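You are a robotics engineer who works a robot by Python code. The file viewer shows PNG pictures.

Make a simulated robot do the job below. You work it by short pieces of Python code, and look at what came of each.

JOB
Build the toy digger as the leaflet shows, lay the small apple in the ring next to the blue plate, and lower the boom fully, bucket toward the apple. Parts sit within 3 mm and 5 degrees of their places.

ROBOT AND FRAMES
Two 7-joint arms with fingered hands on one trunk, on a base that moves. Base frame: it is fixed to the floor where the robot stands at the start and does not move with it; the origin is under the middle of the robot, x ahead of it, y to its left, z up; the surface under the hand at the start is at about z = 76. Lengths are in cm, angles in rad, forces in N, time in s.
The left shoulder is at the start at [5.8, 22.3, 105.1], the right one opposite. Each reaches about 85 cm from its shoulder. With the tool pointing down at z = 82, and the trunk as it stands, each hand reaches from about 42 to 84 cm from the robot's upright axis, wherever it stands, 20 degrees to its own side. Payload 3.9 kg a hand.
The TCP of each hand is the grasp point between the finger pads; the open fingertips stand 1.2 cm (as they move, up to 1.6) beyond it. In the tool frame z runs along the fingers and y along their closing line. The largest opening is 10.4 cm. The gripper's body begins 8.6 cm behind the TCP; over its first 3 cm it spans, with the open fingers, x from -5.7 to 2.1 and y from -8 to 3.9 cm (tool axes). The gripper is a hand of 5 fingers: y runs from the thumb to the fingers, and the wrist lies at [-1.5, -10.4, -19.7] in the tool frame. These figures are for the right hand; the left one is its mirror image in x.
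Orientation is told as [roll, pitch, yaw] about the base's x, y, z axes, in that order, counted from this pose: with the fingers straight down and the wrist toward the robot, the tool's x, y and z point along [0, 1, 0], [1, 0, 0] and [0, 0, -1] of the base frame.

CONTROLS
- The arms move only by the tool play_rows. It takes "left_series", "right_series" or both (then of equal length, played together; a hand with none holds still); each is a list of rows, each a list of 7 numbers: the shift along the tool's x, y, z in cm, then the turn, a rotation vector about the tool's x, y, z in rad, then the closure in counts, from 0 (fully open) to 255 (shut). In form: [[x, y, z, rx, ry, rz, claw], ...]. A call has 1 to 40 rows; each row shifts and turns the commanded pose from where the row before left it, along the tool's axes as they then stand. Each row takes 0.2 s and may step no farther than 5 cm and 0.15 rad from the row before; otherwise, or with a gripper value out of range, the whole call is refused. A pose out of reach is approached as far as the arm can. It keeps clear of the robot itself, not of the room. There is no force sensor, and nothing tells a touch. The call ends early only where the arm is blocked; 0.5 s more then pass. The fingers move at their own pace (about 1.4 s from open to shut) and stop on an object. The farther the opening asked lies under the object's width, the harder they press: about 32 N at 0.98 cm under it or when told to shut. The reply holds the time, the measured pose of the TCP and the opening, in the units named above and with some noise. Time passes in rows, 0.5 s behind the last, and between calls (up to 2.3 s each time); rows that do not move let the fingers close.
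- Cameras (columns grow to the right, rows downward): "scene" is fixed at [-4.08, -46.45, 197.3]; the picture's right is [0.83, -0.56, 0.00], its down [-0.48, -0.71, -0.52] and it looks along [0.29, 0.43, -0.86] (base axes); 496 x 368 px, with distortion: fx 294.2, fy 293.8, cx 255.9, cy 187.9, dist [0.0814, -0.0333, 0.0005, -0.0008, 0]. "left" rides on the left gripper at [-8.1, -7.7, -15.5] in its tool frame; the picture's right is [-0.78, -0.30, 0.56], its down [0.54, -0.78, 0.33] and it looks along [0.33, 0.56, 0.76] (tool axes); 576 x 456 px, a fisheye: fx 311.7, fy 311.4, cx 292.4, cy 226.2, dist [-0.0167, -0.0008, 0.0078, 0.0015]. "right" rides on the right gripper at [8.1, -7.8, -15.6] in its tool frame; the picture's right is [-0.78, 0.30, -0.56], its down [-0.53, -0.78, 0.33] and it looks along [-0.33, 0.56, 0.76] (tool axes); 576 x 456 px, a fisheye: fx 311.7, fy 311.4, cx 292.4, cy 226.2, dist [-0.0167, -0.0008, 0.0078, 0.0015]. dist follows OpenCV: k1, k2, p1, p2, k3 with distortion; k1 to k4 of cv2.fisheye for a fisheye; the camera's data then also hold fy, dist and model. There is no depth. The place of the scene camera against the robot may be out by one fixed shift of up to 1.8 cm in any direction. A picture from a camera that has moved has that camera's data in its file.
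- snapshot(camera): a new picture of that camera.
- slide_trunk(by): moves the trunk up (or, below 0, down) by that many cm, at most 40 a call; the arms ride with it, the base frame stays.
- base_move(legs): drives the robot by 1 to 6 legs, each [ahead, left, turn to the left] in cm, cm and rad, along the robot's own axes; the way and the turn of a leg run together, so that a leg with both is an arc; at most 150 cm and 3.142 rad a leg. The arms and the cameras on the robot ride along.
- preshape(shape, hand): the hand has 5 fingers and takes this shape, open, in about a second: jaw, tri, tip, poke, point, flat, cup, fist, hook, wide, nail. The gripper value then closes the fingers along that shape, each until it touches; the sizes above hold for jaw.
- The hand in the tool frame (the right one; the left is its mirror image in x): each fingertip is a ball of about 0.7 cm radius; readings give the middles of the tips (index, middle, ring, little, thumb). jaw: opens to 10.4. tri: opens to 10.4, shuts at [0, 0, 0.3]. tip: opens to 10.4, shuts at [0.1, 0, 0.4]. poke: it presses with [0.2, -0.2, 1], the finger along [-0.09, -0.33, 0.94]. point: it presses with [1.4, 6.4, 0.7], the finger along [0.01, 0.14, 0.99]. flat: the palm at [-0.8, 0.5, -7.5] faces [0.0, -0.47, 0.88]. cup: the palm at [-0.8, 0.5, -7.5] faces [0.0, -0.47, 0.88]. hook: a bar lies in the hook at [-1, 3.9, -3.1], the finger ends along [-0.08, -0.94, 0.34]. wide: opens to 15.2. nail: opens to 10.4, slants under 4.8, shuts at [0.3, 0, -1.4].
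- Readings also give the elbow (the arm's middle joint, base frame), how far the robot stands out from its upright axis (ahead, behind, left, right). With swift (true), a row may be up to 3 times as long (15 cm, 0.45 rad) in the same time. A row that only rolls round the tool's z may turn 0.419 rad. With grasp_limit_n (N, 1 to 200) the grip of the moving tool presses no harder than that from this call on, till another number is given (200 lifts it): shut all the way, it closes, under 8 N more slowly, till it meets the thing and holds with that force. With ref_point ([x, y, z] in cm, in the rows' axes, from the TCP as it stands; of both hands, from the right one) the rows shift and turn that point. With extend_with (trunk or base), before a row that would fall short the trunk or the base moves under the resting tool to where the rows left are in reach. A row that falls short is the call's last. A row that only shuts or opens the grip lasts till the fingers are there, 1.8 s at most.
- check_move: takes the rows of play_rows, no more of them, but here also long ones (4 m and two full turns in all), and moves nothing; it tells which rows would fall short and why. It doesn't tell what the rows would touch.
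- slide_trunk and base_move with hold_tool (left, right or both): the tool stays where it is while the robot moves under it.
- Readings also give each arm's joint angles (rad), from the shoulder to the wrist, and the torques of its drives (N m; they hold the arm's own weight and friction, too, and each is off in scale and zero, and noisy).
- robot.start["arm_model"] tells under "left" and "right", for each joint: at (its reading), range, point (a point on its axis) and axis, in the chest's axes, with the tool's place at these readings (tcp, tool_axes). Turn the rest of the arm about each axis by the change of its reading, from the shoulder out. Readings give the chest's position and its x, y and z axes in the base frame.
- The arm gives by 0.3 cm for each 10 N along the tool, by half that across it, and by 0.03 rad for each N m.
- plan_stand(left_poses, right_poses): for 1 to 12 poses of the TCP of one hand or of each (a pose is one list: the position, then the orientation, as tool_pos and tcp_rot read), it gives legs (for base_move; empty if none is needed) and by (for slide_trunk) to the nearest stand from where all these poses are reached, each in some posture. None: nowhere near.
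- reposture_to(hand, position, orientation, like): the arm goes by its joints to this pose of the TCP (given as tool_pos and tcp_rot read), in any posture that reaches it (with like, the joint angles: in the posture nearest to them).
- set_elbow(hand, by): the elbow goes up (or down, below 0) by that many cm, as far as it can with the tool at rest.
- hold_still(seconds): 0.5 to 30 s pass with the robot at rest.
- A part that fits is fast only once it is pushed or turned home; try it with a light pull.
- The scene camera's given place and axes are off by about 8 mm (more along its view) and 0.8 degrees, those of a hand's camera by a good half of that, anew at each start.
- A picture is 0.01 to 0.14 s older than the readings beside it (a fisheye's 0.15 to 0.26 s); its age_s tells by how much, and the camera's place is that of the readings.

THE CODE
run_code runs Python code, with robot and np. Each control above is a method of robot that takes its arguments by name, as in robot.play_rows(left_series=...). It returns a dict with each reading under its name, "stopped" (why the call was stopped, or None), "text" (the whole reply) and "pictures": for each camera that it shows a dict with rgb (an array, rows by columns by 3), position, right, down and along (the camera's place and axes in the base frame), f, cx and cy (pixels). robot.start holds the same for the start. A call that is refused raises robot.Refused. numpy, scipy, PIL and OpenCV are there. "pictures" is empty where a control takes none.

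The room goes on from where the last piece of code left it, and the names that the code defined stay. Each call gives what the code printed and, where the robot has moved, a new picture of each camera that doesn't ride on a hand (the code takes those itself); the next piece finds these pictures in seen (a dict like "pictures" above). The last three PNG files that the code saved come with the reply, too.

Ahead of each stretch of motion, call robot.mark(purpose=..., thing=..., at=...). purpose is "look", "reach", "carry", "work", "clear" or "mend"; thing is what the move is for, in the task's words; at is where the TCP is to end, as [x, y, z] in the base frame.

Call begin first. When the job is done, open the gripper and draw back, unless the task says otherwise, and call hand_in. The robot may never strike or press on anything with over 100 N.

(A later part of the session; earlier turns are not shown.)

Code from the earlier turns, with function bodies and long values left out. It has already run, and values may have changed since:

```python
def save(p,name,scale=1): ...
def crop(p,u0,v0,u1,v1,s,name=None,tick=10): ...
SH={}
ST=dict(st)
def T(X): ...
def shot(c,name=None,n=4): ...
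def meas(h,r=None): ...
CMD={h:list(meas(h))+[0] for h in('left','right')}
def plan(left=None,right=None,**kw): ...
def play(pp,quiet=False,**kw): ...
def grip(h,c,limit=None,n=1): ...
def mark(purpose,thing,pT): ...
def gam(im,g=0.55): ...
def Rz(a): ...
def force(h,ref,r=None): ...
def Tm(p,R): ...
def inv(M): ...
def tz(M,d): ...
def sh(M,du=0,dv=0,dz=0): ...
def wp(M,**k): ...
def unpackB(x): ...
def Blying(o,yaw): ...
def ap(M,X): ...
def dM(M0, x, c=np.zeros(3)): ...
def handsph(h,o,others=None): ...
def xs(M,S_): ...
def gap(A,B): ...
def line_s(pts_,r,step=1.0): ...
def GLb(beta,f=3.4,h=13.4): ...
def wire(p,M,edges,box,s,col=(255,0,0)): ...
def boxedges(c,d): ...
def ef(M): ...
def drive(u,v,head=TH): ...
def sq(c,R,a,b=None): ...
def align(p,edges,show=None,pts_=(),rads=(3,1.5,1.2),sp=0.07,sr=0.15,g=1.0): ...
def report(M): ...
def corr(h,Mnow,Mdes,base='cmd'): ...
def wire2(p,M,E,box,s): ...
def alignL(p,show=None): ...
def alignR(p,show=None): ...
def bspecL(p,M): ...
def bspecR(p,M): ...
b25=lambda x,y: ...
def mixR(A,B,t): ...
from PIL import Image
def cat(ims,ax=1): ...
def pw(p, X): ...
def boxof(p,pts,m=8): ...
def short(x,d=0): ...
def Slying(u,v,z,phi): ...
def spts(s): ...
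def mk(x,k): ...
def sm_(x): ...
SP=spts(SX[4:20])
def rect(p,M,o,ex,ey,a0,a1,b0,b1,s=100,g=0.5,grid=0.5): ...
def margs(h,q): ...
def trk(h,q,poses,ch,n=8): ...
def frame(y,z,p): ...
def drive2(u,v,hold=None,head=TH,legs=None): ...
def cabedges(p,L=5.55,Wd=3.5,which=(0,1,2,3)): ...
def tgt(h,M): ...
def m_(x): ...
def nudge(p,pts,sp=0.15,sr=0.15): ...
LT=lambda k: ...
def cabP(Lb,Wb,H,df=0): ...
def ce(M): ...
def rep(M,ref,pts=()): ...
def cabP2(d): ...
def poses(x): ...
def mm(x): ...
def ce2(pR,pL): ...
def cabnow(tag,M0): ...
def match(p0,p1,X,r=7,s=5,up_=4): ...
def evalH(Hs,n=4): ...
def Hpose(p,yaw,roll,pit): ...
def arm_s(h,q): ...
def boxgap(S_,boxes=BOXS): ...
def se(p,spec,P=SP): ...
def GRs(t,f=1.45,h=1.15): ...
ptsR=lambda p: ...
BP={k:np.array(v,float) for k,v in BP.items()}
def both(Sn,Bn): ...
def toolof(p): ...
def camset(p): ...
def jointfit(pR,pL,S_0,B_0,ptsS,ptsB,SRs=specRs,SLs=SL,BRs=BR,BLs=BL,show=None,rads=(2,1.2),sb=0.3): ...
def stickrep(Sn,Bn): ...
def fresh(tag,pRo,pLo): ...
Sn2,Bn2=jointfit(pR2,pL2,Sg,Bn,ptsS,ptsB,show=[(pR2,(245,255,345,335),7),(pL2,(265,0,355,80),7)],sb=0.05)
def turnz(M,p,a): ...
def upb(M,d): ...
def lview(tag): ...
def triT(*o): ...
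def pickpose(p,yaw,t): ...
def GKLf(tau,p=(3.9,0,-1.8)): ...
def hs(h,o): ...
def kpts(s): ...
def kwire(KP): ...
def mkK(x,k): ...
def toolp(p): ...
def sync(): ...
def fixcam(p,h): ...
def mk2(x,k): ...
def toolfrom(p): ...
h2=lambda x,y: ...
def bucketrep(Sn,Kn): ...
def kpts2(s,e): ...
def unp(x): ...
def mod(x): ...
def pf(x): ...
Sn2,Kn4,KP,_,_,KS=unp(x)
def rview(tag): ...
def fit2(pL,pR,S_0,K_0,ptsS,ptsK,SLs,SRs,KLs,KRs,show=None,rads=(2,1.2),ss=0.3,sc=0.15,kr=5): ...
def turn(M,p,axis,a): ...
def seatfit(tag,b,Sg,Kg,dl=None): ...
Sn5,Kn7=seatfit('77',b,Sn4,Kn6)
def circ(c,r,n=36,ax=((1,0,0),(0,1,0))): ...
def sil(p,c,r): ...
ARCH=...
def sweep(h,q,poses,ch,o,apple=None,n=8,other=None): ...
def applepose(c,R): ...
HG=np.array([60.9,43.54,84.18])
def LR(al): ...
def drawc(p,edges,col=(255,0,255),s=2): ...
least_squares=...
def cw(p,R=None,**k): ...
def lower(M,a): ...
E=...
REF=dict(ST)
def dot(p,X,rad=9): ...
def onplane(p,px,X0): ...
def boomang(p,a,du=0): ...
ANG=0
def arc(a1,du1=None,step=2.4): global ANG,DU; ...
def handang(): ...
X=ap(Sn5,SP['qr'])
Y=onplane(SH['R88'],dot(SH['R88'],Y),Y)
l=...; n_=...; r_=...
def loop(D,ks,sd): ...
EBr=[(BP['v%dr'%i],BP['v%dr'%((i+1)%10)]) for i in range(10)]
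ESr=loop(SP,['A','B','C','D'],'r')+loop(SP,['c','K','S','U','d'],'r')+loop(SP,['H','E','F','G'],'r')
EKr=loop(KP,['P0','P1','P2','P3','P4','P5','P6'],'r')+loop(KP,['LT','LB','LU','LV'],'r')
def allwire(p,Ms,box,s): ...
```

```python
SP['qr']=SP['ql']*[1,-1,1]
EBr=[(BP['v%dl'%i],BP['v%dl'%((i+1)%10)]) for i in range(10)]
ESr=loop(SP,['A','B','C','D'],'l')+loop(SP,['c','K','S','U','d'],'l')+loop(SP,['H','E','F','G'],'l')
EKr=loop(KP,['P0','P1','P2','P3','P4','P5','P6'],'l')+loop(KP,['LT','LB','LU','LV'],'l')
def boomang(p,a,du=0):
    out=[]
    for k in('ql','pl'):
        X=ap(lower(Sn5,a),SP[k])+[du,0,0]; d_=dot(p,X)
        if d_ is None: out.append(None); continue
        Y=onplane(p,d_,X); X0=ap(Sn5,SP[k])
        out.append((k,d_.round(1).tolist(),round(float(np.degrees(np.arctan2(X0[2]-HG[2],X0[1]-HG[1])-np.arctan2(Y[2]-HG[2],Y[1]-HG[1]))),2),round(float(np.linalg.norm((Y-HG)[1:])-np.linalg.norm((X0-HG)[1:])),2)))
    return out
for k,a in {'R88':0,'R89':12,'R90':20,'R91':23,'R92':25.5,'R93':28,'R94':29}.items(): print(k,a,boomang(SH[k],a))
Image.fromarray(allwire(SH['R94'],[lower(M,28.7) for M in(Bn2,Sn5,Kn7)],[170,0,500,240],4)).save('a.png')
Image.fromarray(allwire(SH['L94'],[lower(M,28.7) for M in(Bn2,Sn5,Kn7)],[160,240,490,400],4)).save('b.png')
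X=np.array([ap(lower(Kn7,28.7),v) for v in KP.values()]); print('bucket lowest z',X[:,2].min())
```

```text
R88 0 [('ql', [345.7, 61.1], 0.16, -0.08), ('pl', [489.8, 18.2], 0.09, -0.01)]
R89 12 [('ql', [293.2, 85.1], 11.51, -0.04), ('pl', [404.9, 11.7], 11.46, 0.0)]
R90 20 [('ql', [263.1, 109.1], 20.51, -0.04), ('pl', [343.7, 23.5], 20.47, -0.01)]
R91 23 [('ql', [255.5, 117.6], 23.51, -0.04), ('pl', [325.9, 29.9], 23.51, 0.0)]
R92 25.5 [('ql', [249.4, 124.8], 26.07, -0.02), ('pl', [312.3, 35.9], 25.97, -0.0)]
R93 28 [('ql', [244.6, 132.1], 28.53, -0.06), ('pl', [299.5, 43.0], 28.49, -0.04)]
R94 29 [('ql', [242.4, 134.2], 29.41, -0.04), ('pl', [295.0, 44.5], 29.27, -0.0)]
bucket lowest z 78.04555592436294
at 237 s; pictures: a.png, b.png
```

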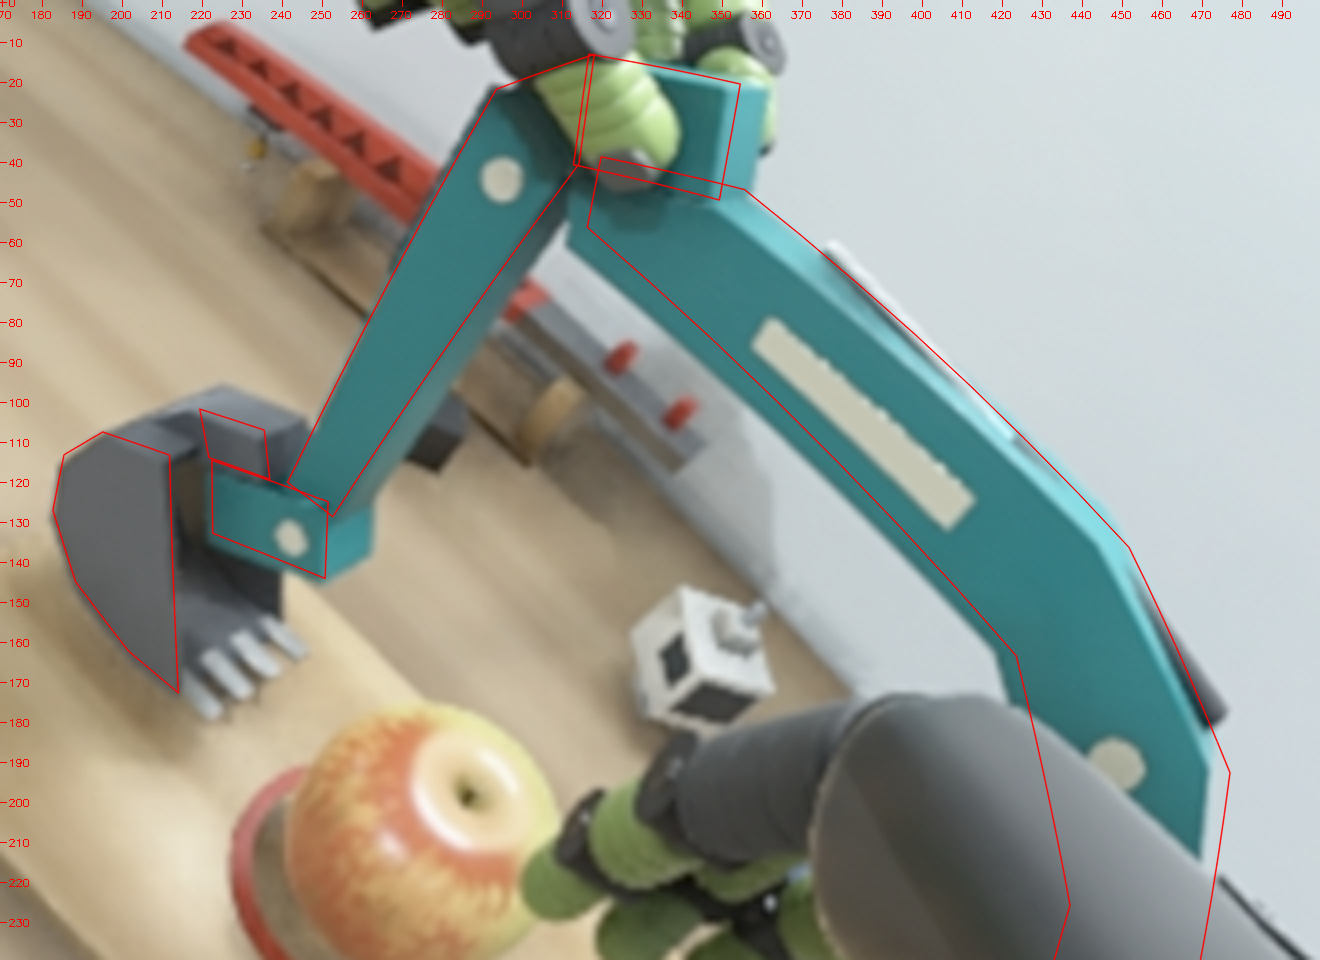

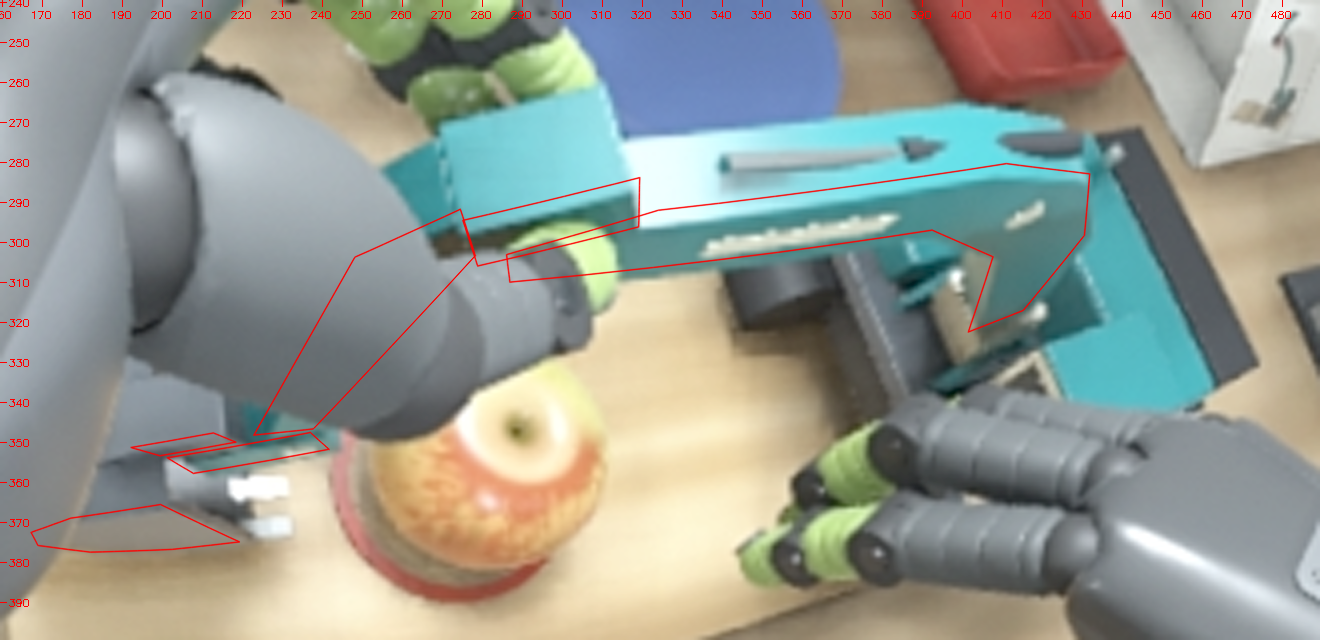

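```python
Mm=Tm(*meas('left')); END=sh(tz(Mm,-7),0,1.5,5)
mark('clear','boom',END[:3,3])
grip('left',140)
print(ST['left_opening'],ST['left_fingertips'])
r_=shot('right','R95'); print(boomang(r_,29.3))
A_=xs(lower(np.eye(4),29.3),ARCH); ML=Tm(*CMD['left'][:2])
pp=plan(left=[wp(tz(ML,-2.5),v=1.6),wp(tz(ML,-5)),wp(sh(tz(ML,-7),0,1.5,5))],v=3)
for p_,R_,c_ in pp['left']: print(p_.round(1),gap(xs(Tm(p_,R_),hs('left',4.6)),A_))
if ST['left_opening']>4: play(pp)
l=shot('left','L96',n=6); r_=shot('right','R96',n=6); print(boomang(r_,29.3))
save(l,'a.png',2); save(r_,'b.png',2)
```

```text
t 239.4 stopped None base [-2.21, 66.09, 0.123] chest [0.25, 66.45, 104.97]
left T [61.13 67.03 96.68] rpyT [-60.2   0.5   0.8] open 4.79 q [1.662, 0.827, -1.433, 1.96, 1.058, -0.574, 1.778] elbT [ 35. 111. 103.]
  err [ 0.1  -0.04  0.07] [0.2  0.02 0.26] tq [14.16, 0.71, 6.95, 0.75, -0.37, 0.82, 0.11]
4.79 [[-0.91, 3.05, 0.28], [0.96, 3.08, 0.4], [2.47, -0.74, -5.51], [3.57, -0.89, -6.17], [-0.05, -3.21, 0.31]]
[('ql', [243.4, 134.4], 29.3, 0.04), None]
[61.  67.4 96.8] (0.5, 0, 35)
[61.  68.4 97.4] (0.8, 4, 36)
[61.  70.1 98.4] (1.9, 4, 36)
[ 61.   71.9 100.2] (3.9, 4, 36)
[ 61.   73.3 102.6] (6.5, 4, 36)
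[ 61.   74.3 104.4] (8.3, 4, 35)
[ 61.   74.7 105.1] (9.0, 4, 35)
t 241.1 stopped None base [-2.21, 66.09, 0.123] chest [0.17, 66.4, 105.25]
left T [ 61.    74.67 105.18] rpyT [-60.2   0.5   0.8] open 4.79 q [1.827, 0.998, -1.372, 1.913, 1.571, -0.656, 1.388] elbT [ 31. 115. 107.]
  err [0.   0.01 0.12] [0.2  0.02 0.26] tq [12.32, -0.42, 7.01, -0.39, -0.14, 1.0, -0.01]
[('ql', [243.5, 134.5], 29.37, 0.06), ('pl', [296.7, 45.2], 29.27, 0.04)]
at 241 s; pictures: scene, a.png, b.png
```

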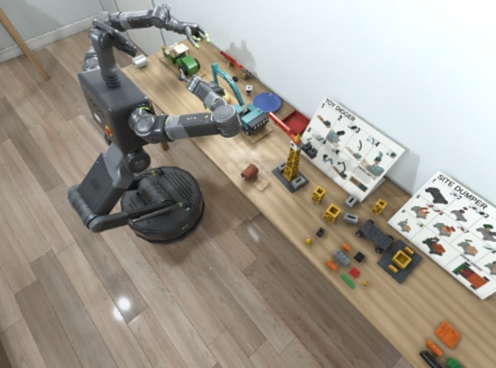

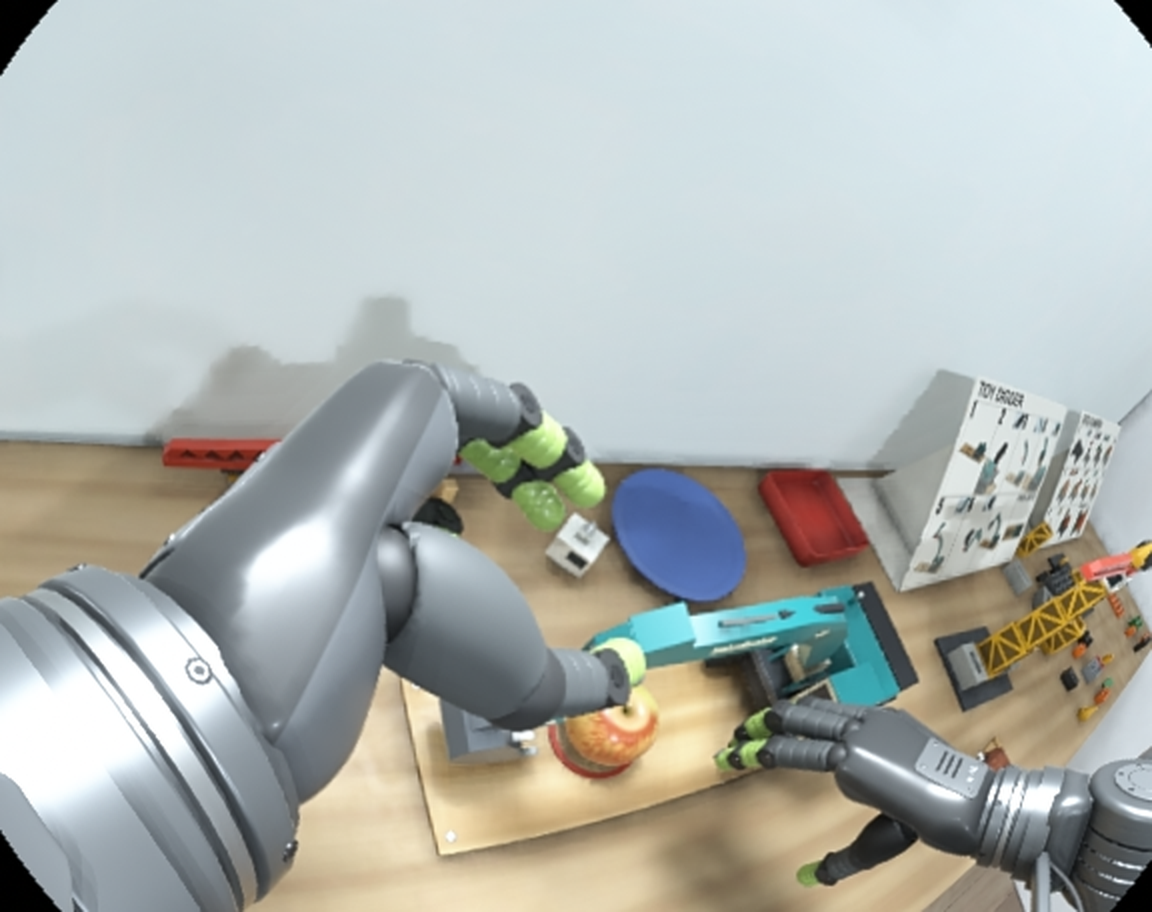

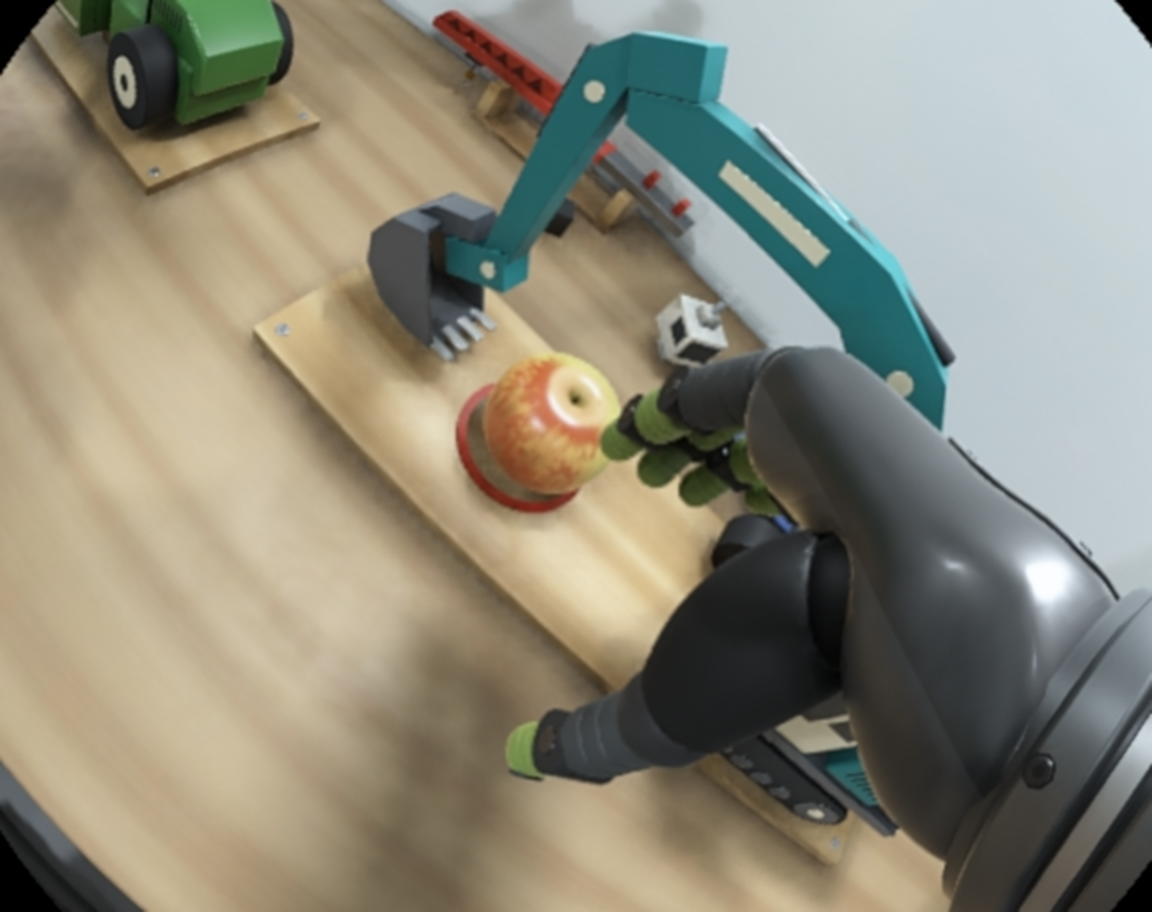

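```python
mark('clear','toy digger',meas('right')[0]+[-12,0,0])
drive2(5.86-12,65.88)
l=shot('left','L97',n=8); r_=shot('right','R97',n=8); s=shot('scene','S97',n=8)
print(boomang(r_,29.3))
save(l,'a.png',2); save(r_,'b.png',2)
p=SH['R96']
Image.fromarray(np.hstack([gam(crop(p,280,5,380,85,7,tick=0),0.7),gam(crop(p,175,90,275,170,7,tick=0),0.7)])).save('c.png')
```

```text
t 243.0 stopped None base [-13.67, 64.69, 0.128] chest [-11.64, 65.04, 105.28]
left T [ 49.23  74.64 105.15] rpyT [-60.6   0.5   0.8] open 4.79 q [1.824, 0.998, -1.37, 1.913, 1.573, -0.651, 1.388] elbT [ 19. 115. 107.]
right T [38.43 56.28 88.43] rpyT [ 4.2 -3.9 17.7] open 8.99 q [2.114, 0.84, -1.868, 2.334, -2.103, 1.094, -1.747] elbT [ 22.  20. 112.]
base T [-5.68 65.87  0.  ] 0.3338597776745372 None
[('ql', [303.9, 100.8], 29.25, 0.01), ('pl', [351.4, 37.0], 29.34, -0.04)]
at 243 s; pictures: scene, a.png, b.png, c.png
```

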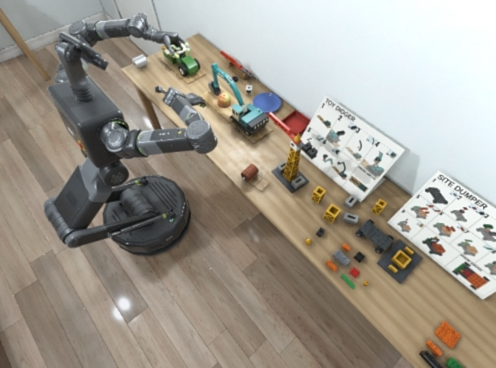

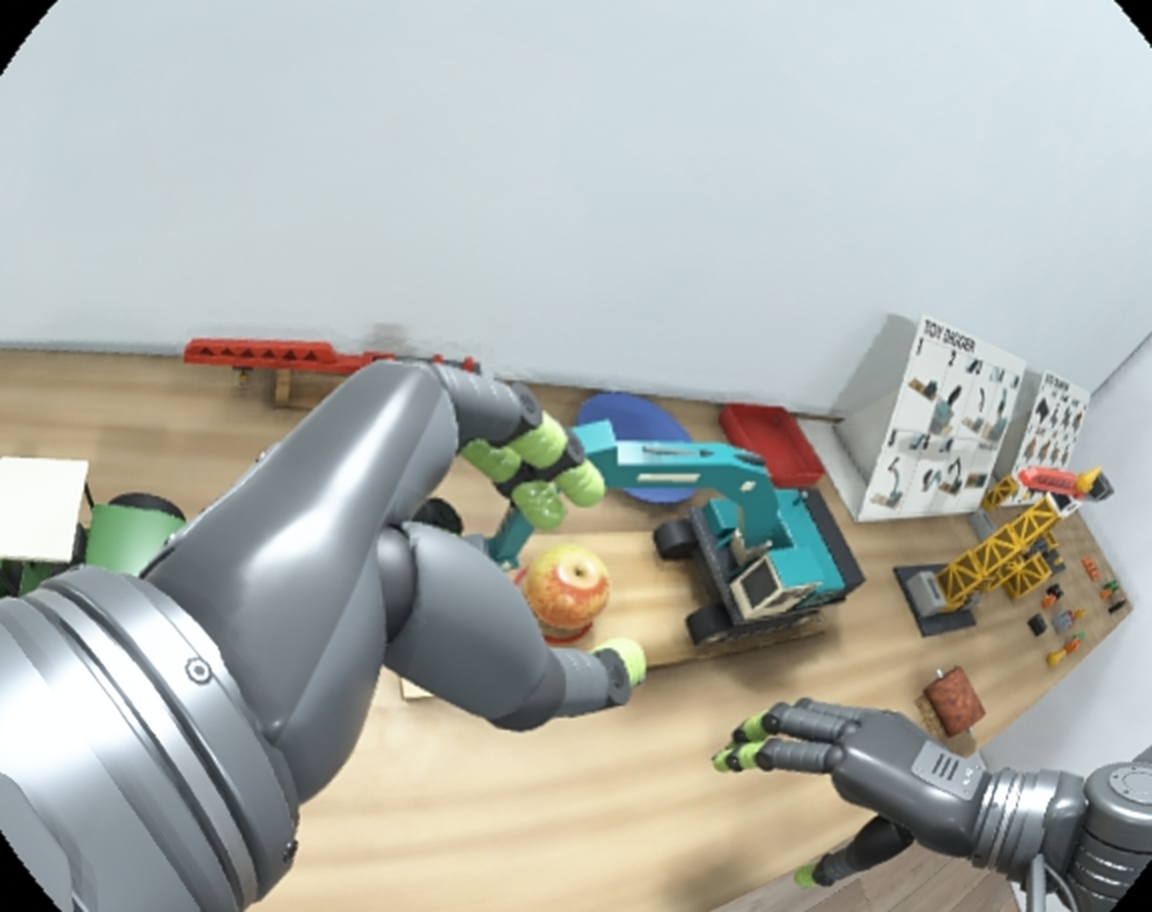

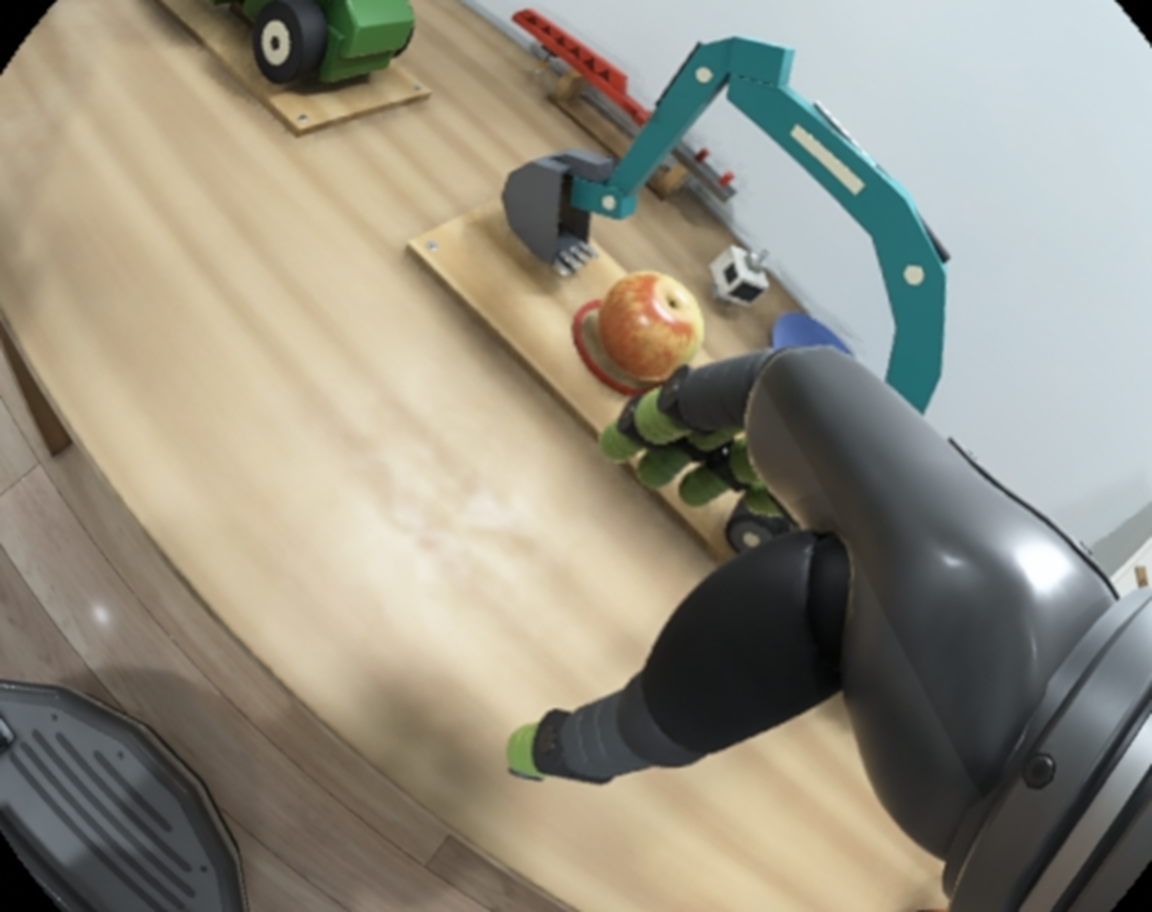

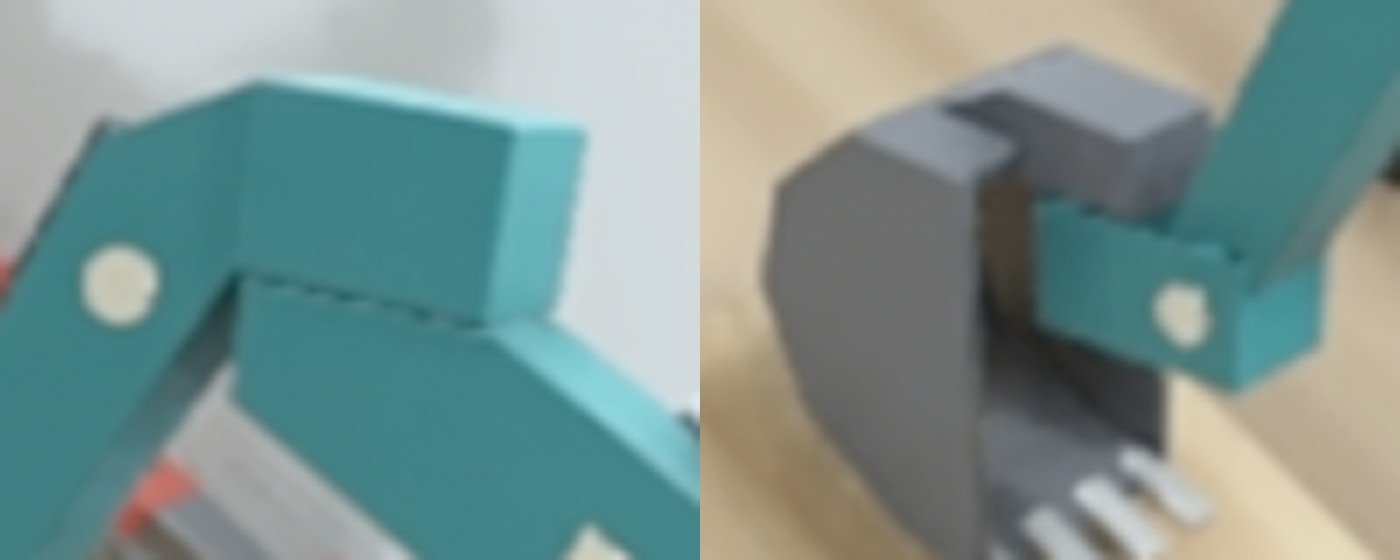

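```python
Image.fromarray(np.hstack([gam(crop(SH['L97'],320,220,440,335,6,tick=0),0.75),gam(crop(SH['L94'],345,255,465,370,6,tick=0),0.75)])).save('a.png')
s0=SH['S0']; s1=SH['S97']
Image.fromarray(np.vstack([crop(s0,120,20,496,260,3,tick=0),crop(s1,120,20,496,260,3,tick=0)])).save('b.png')
# stem dimple of the apple in four views
obs={'R96':(288.2,199.5),'R97':(336.5,151.5),'L97':(288.8,285.8),'L94':(288.7,346.8)}
s_=least_squares(lambda X:np.concatenate([pw(SH[k],X)-np.array(v) for k,v in obs.items()]),[60.8,60.8,82]); print('dimple',s_.x.round(2),s_.fun.round(1))
```

```text
dimple [60.94 60.46 82.18] [ 1.1 -0.2  0.6  0.2  0.7  0.4 -1.8  1.1]
at 243 s; pictures: a.png, b.png
```

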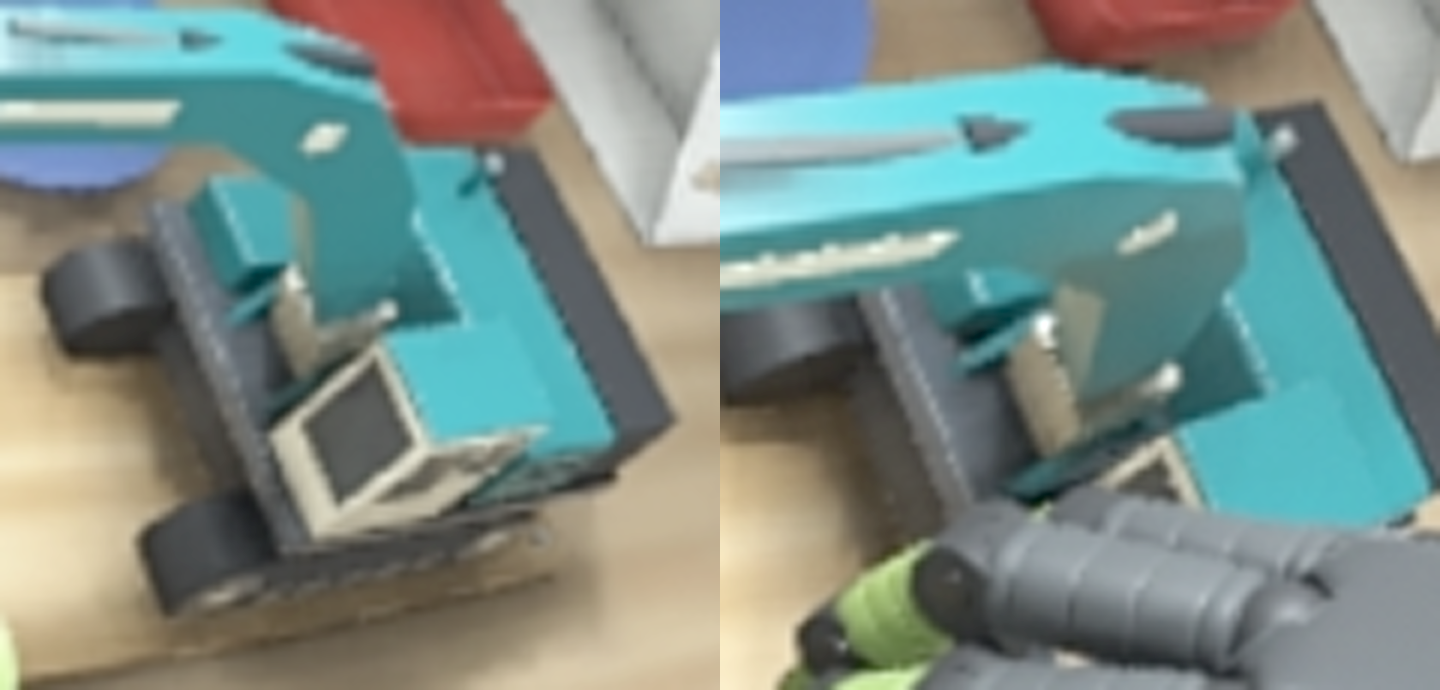

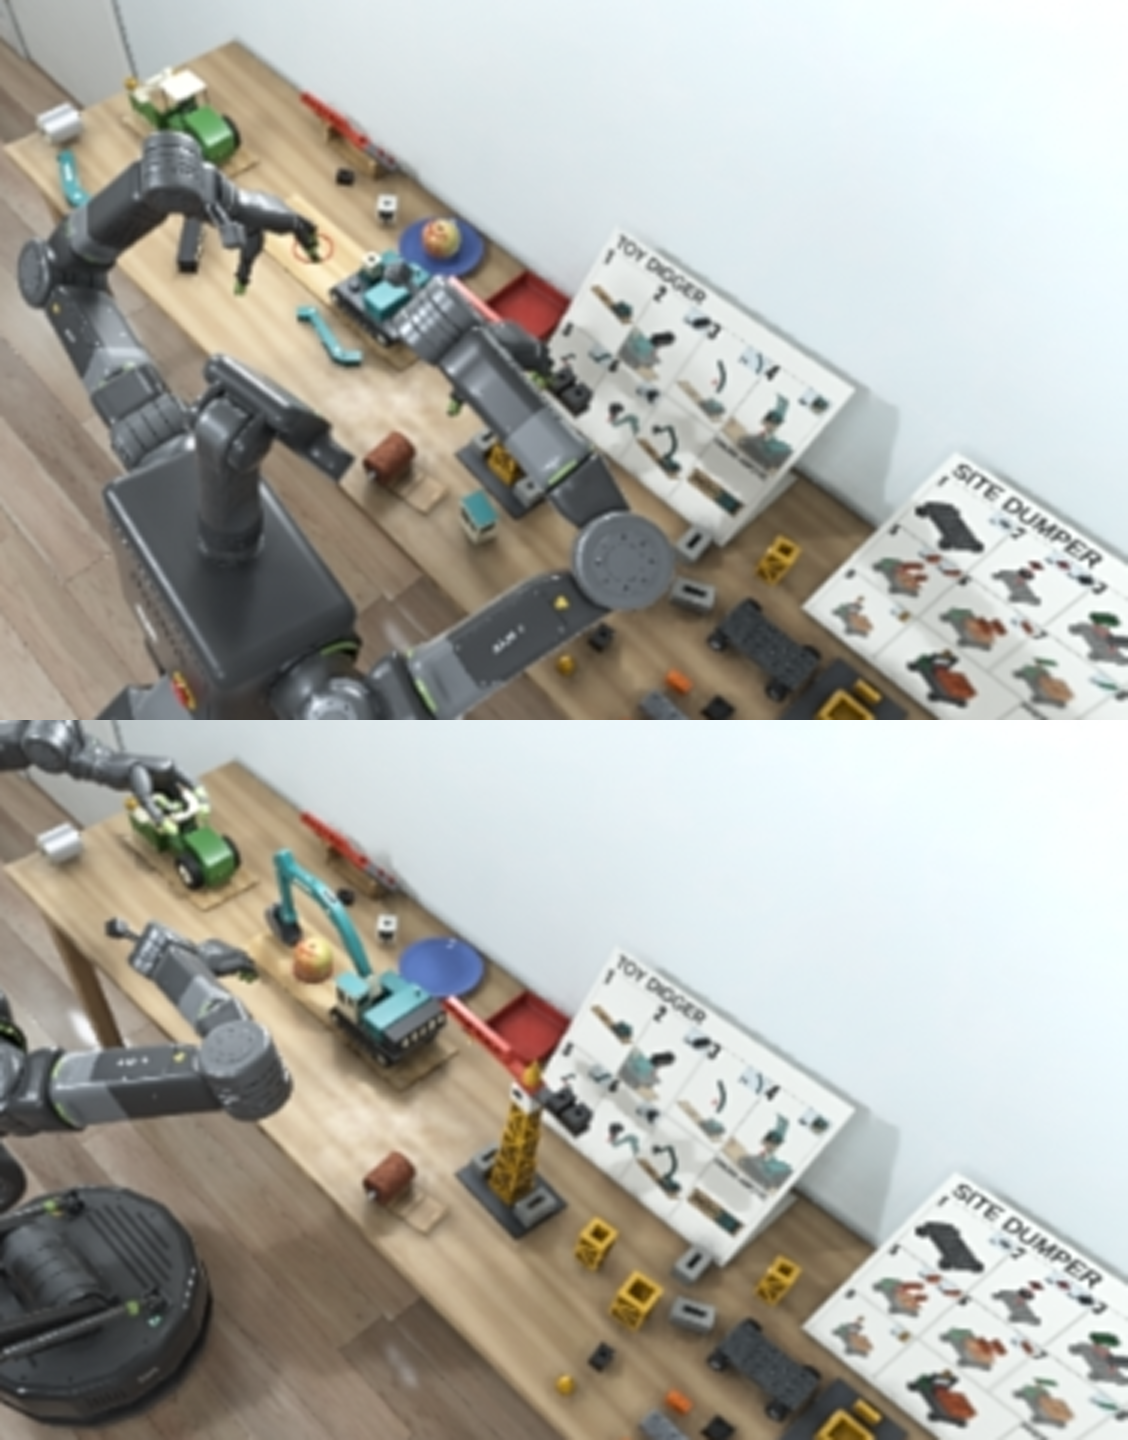

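Request:
hand_in()

```text
Handed in.
```

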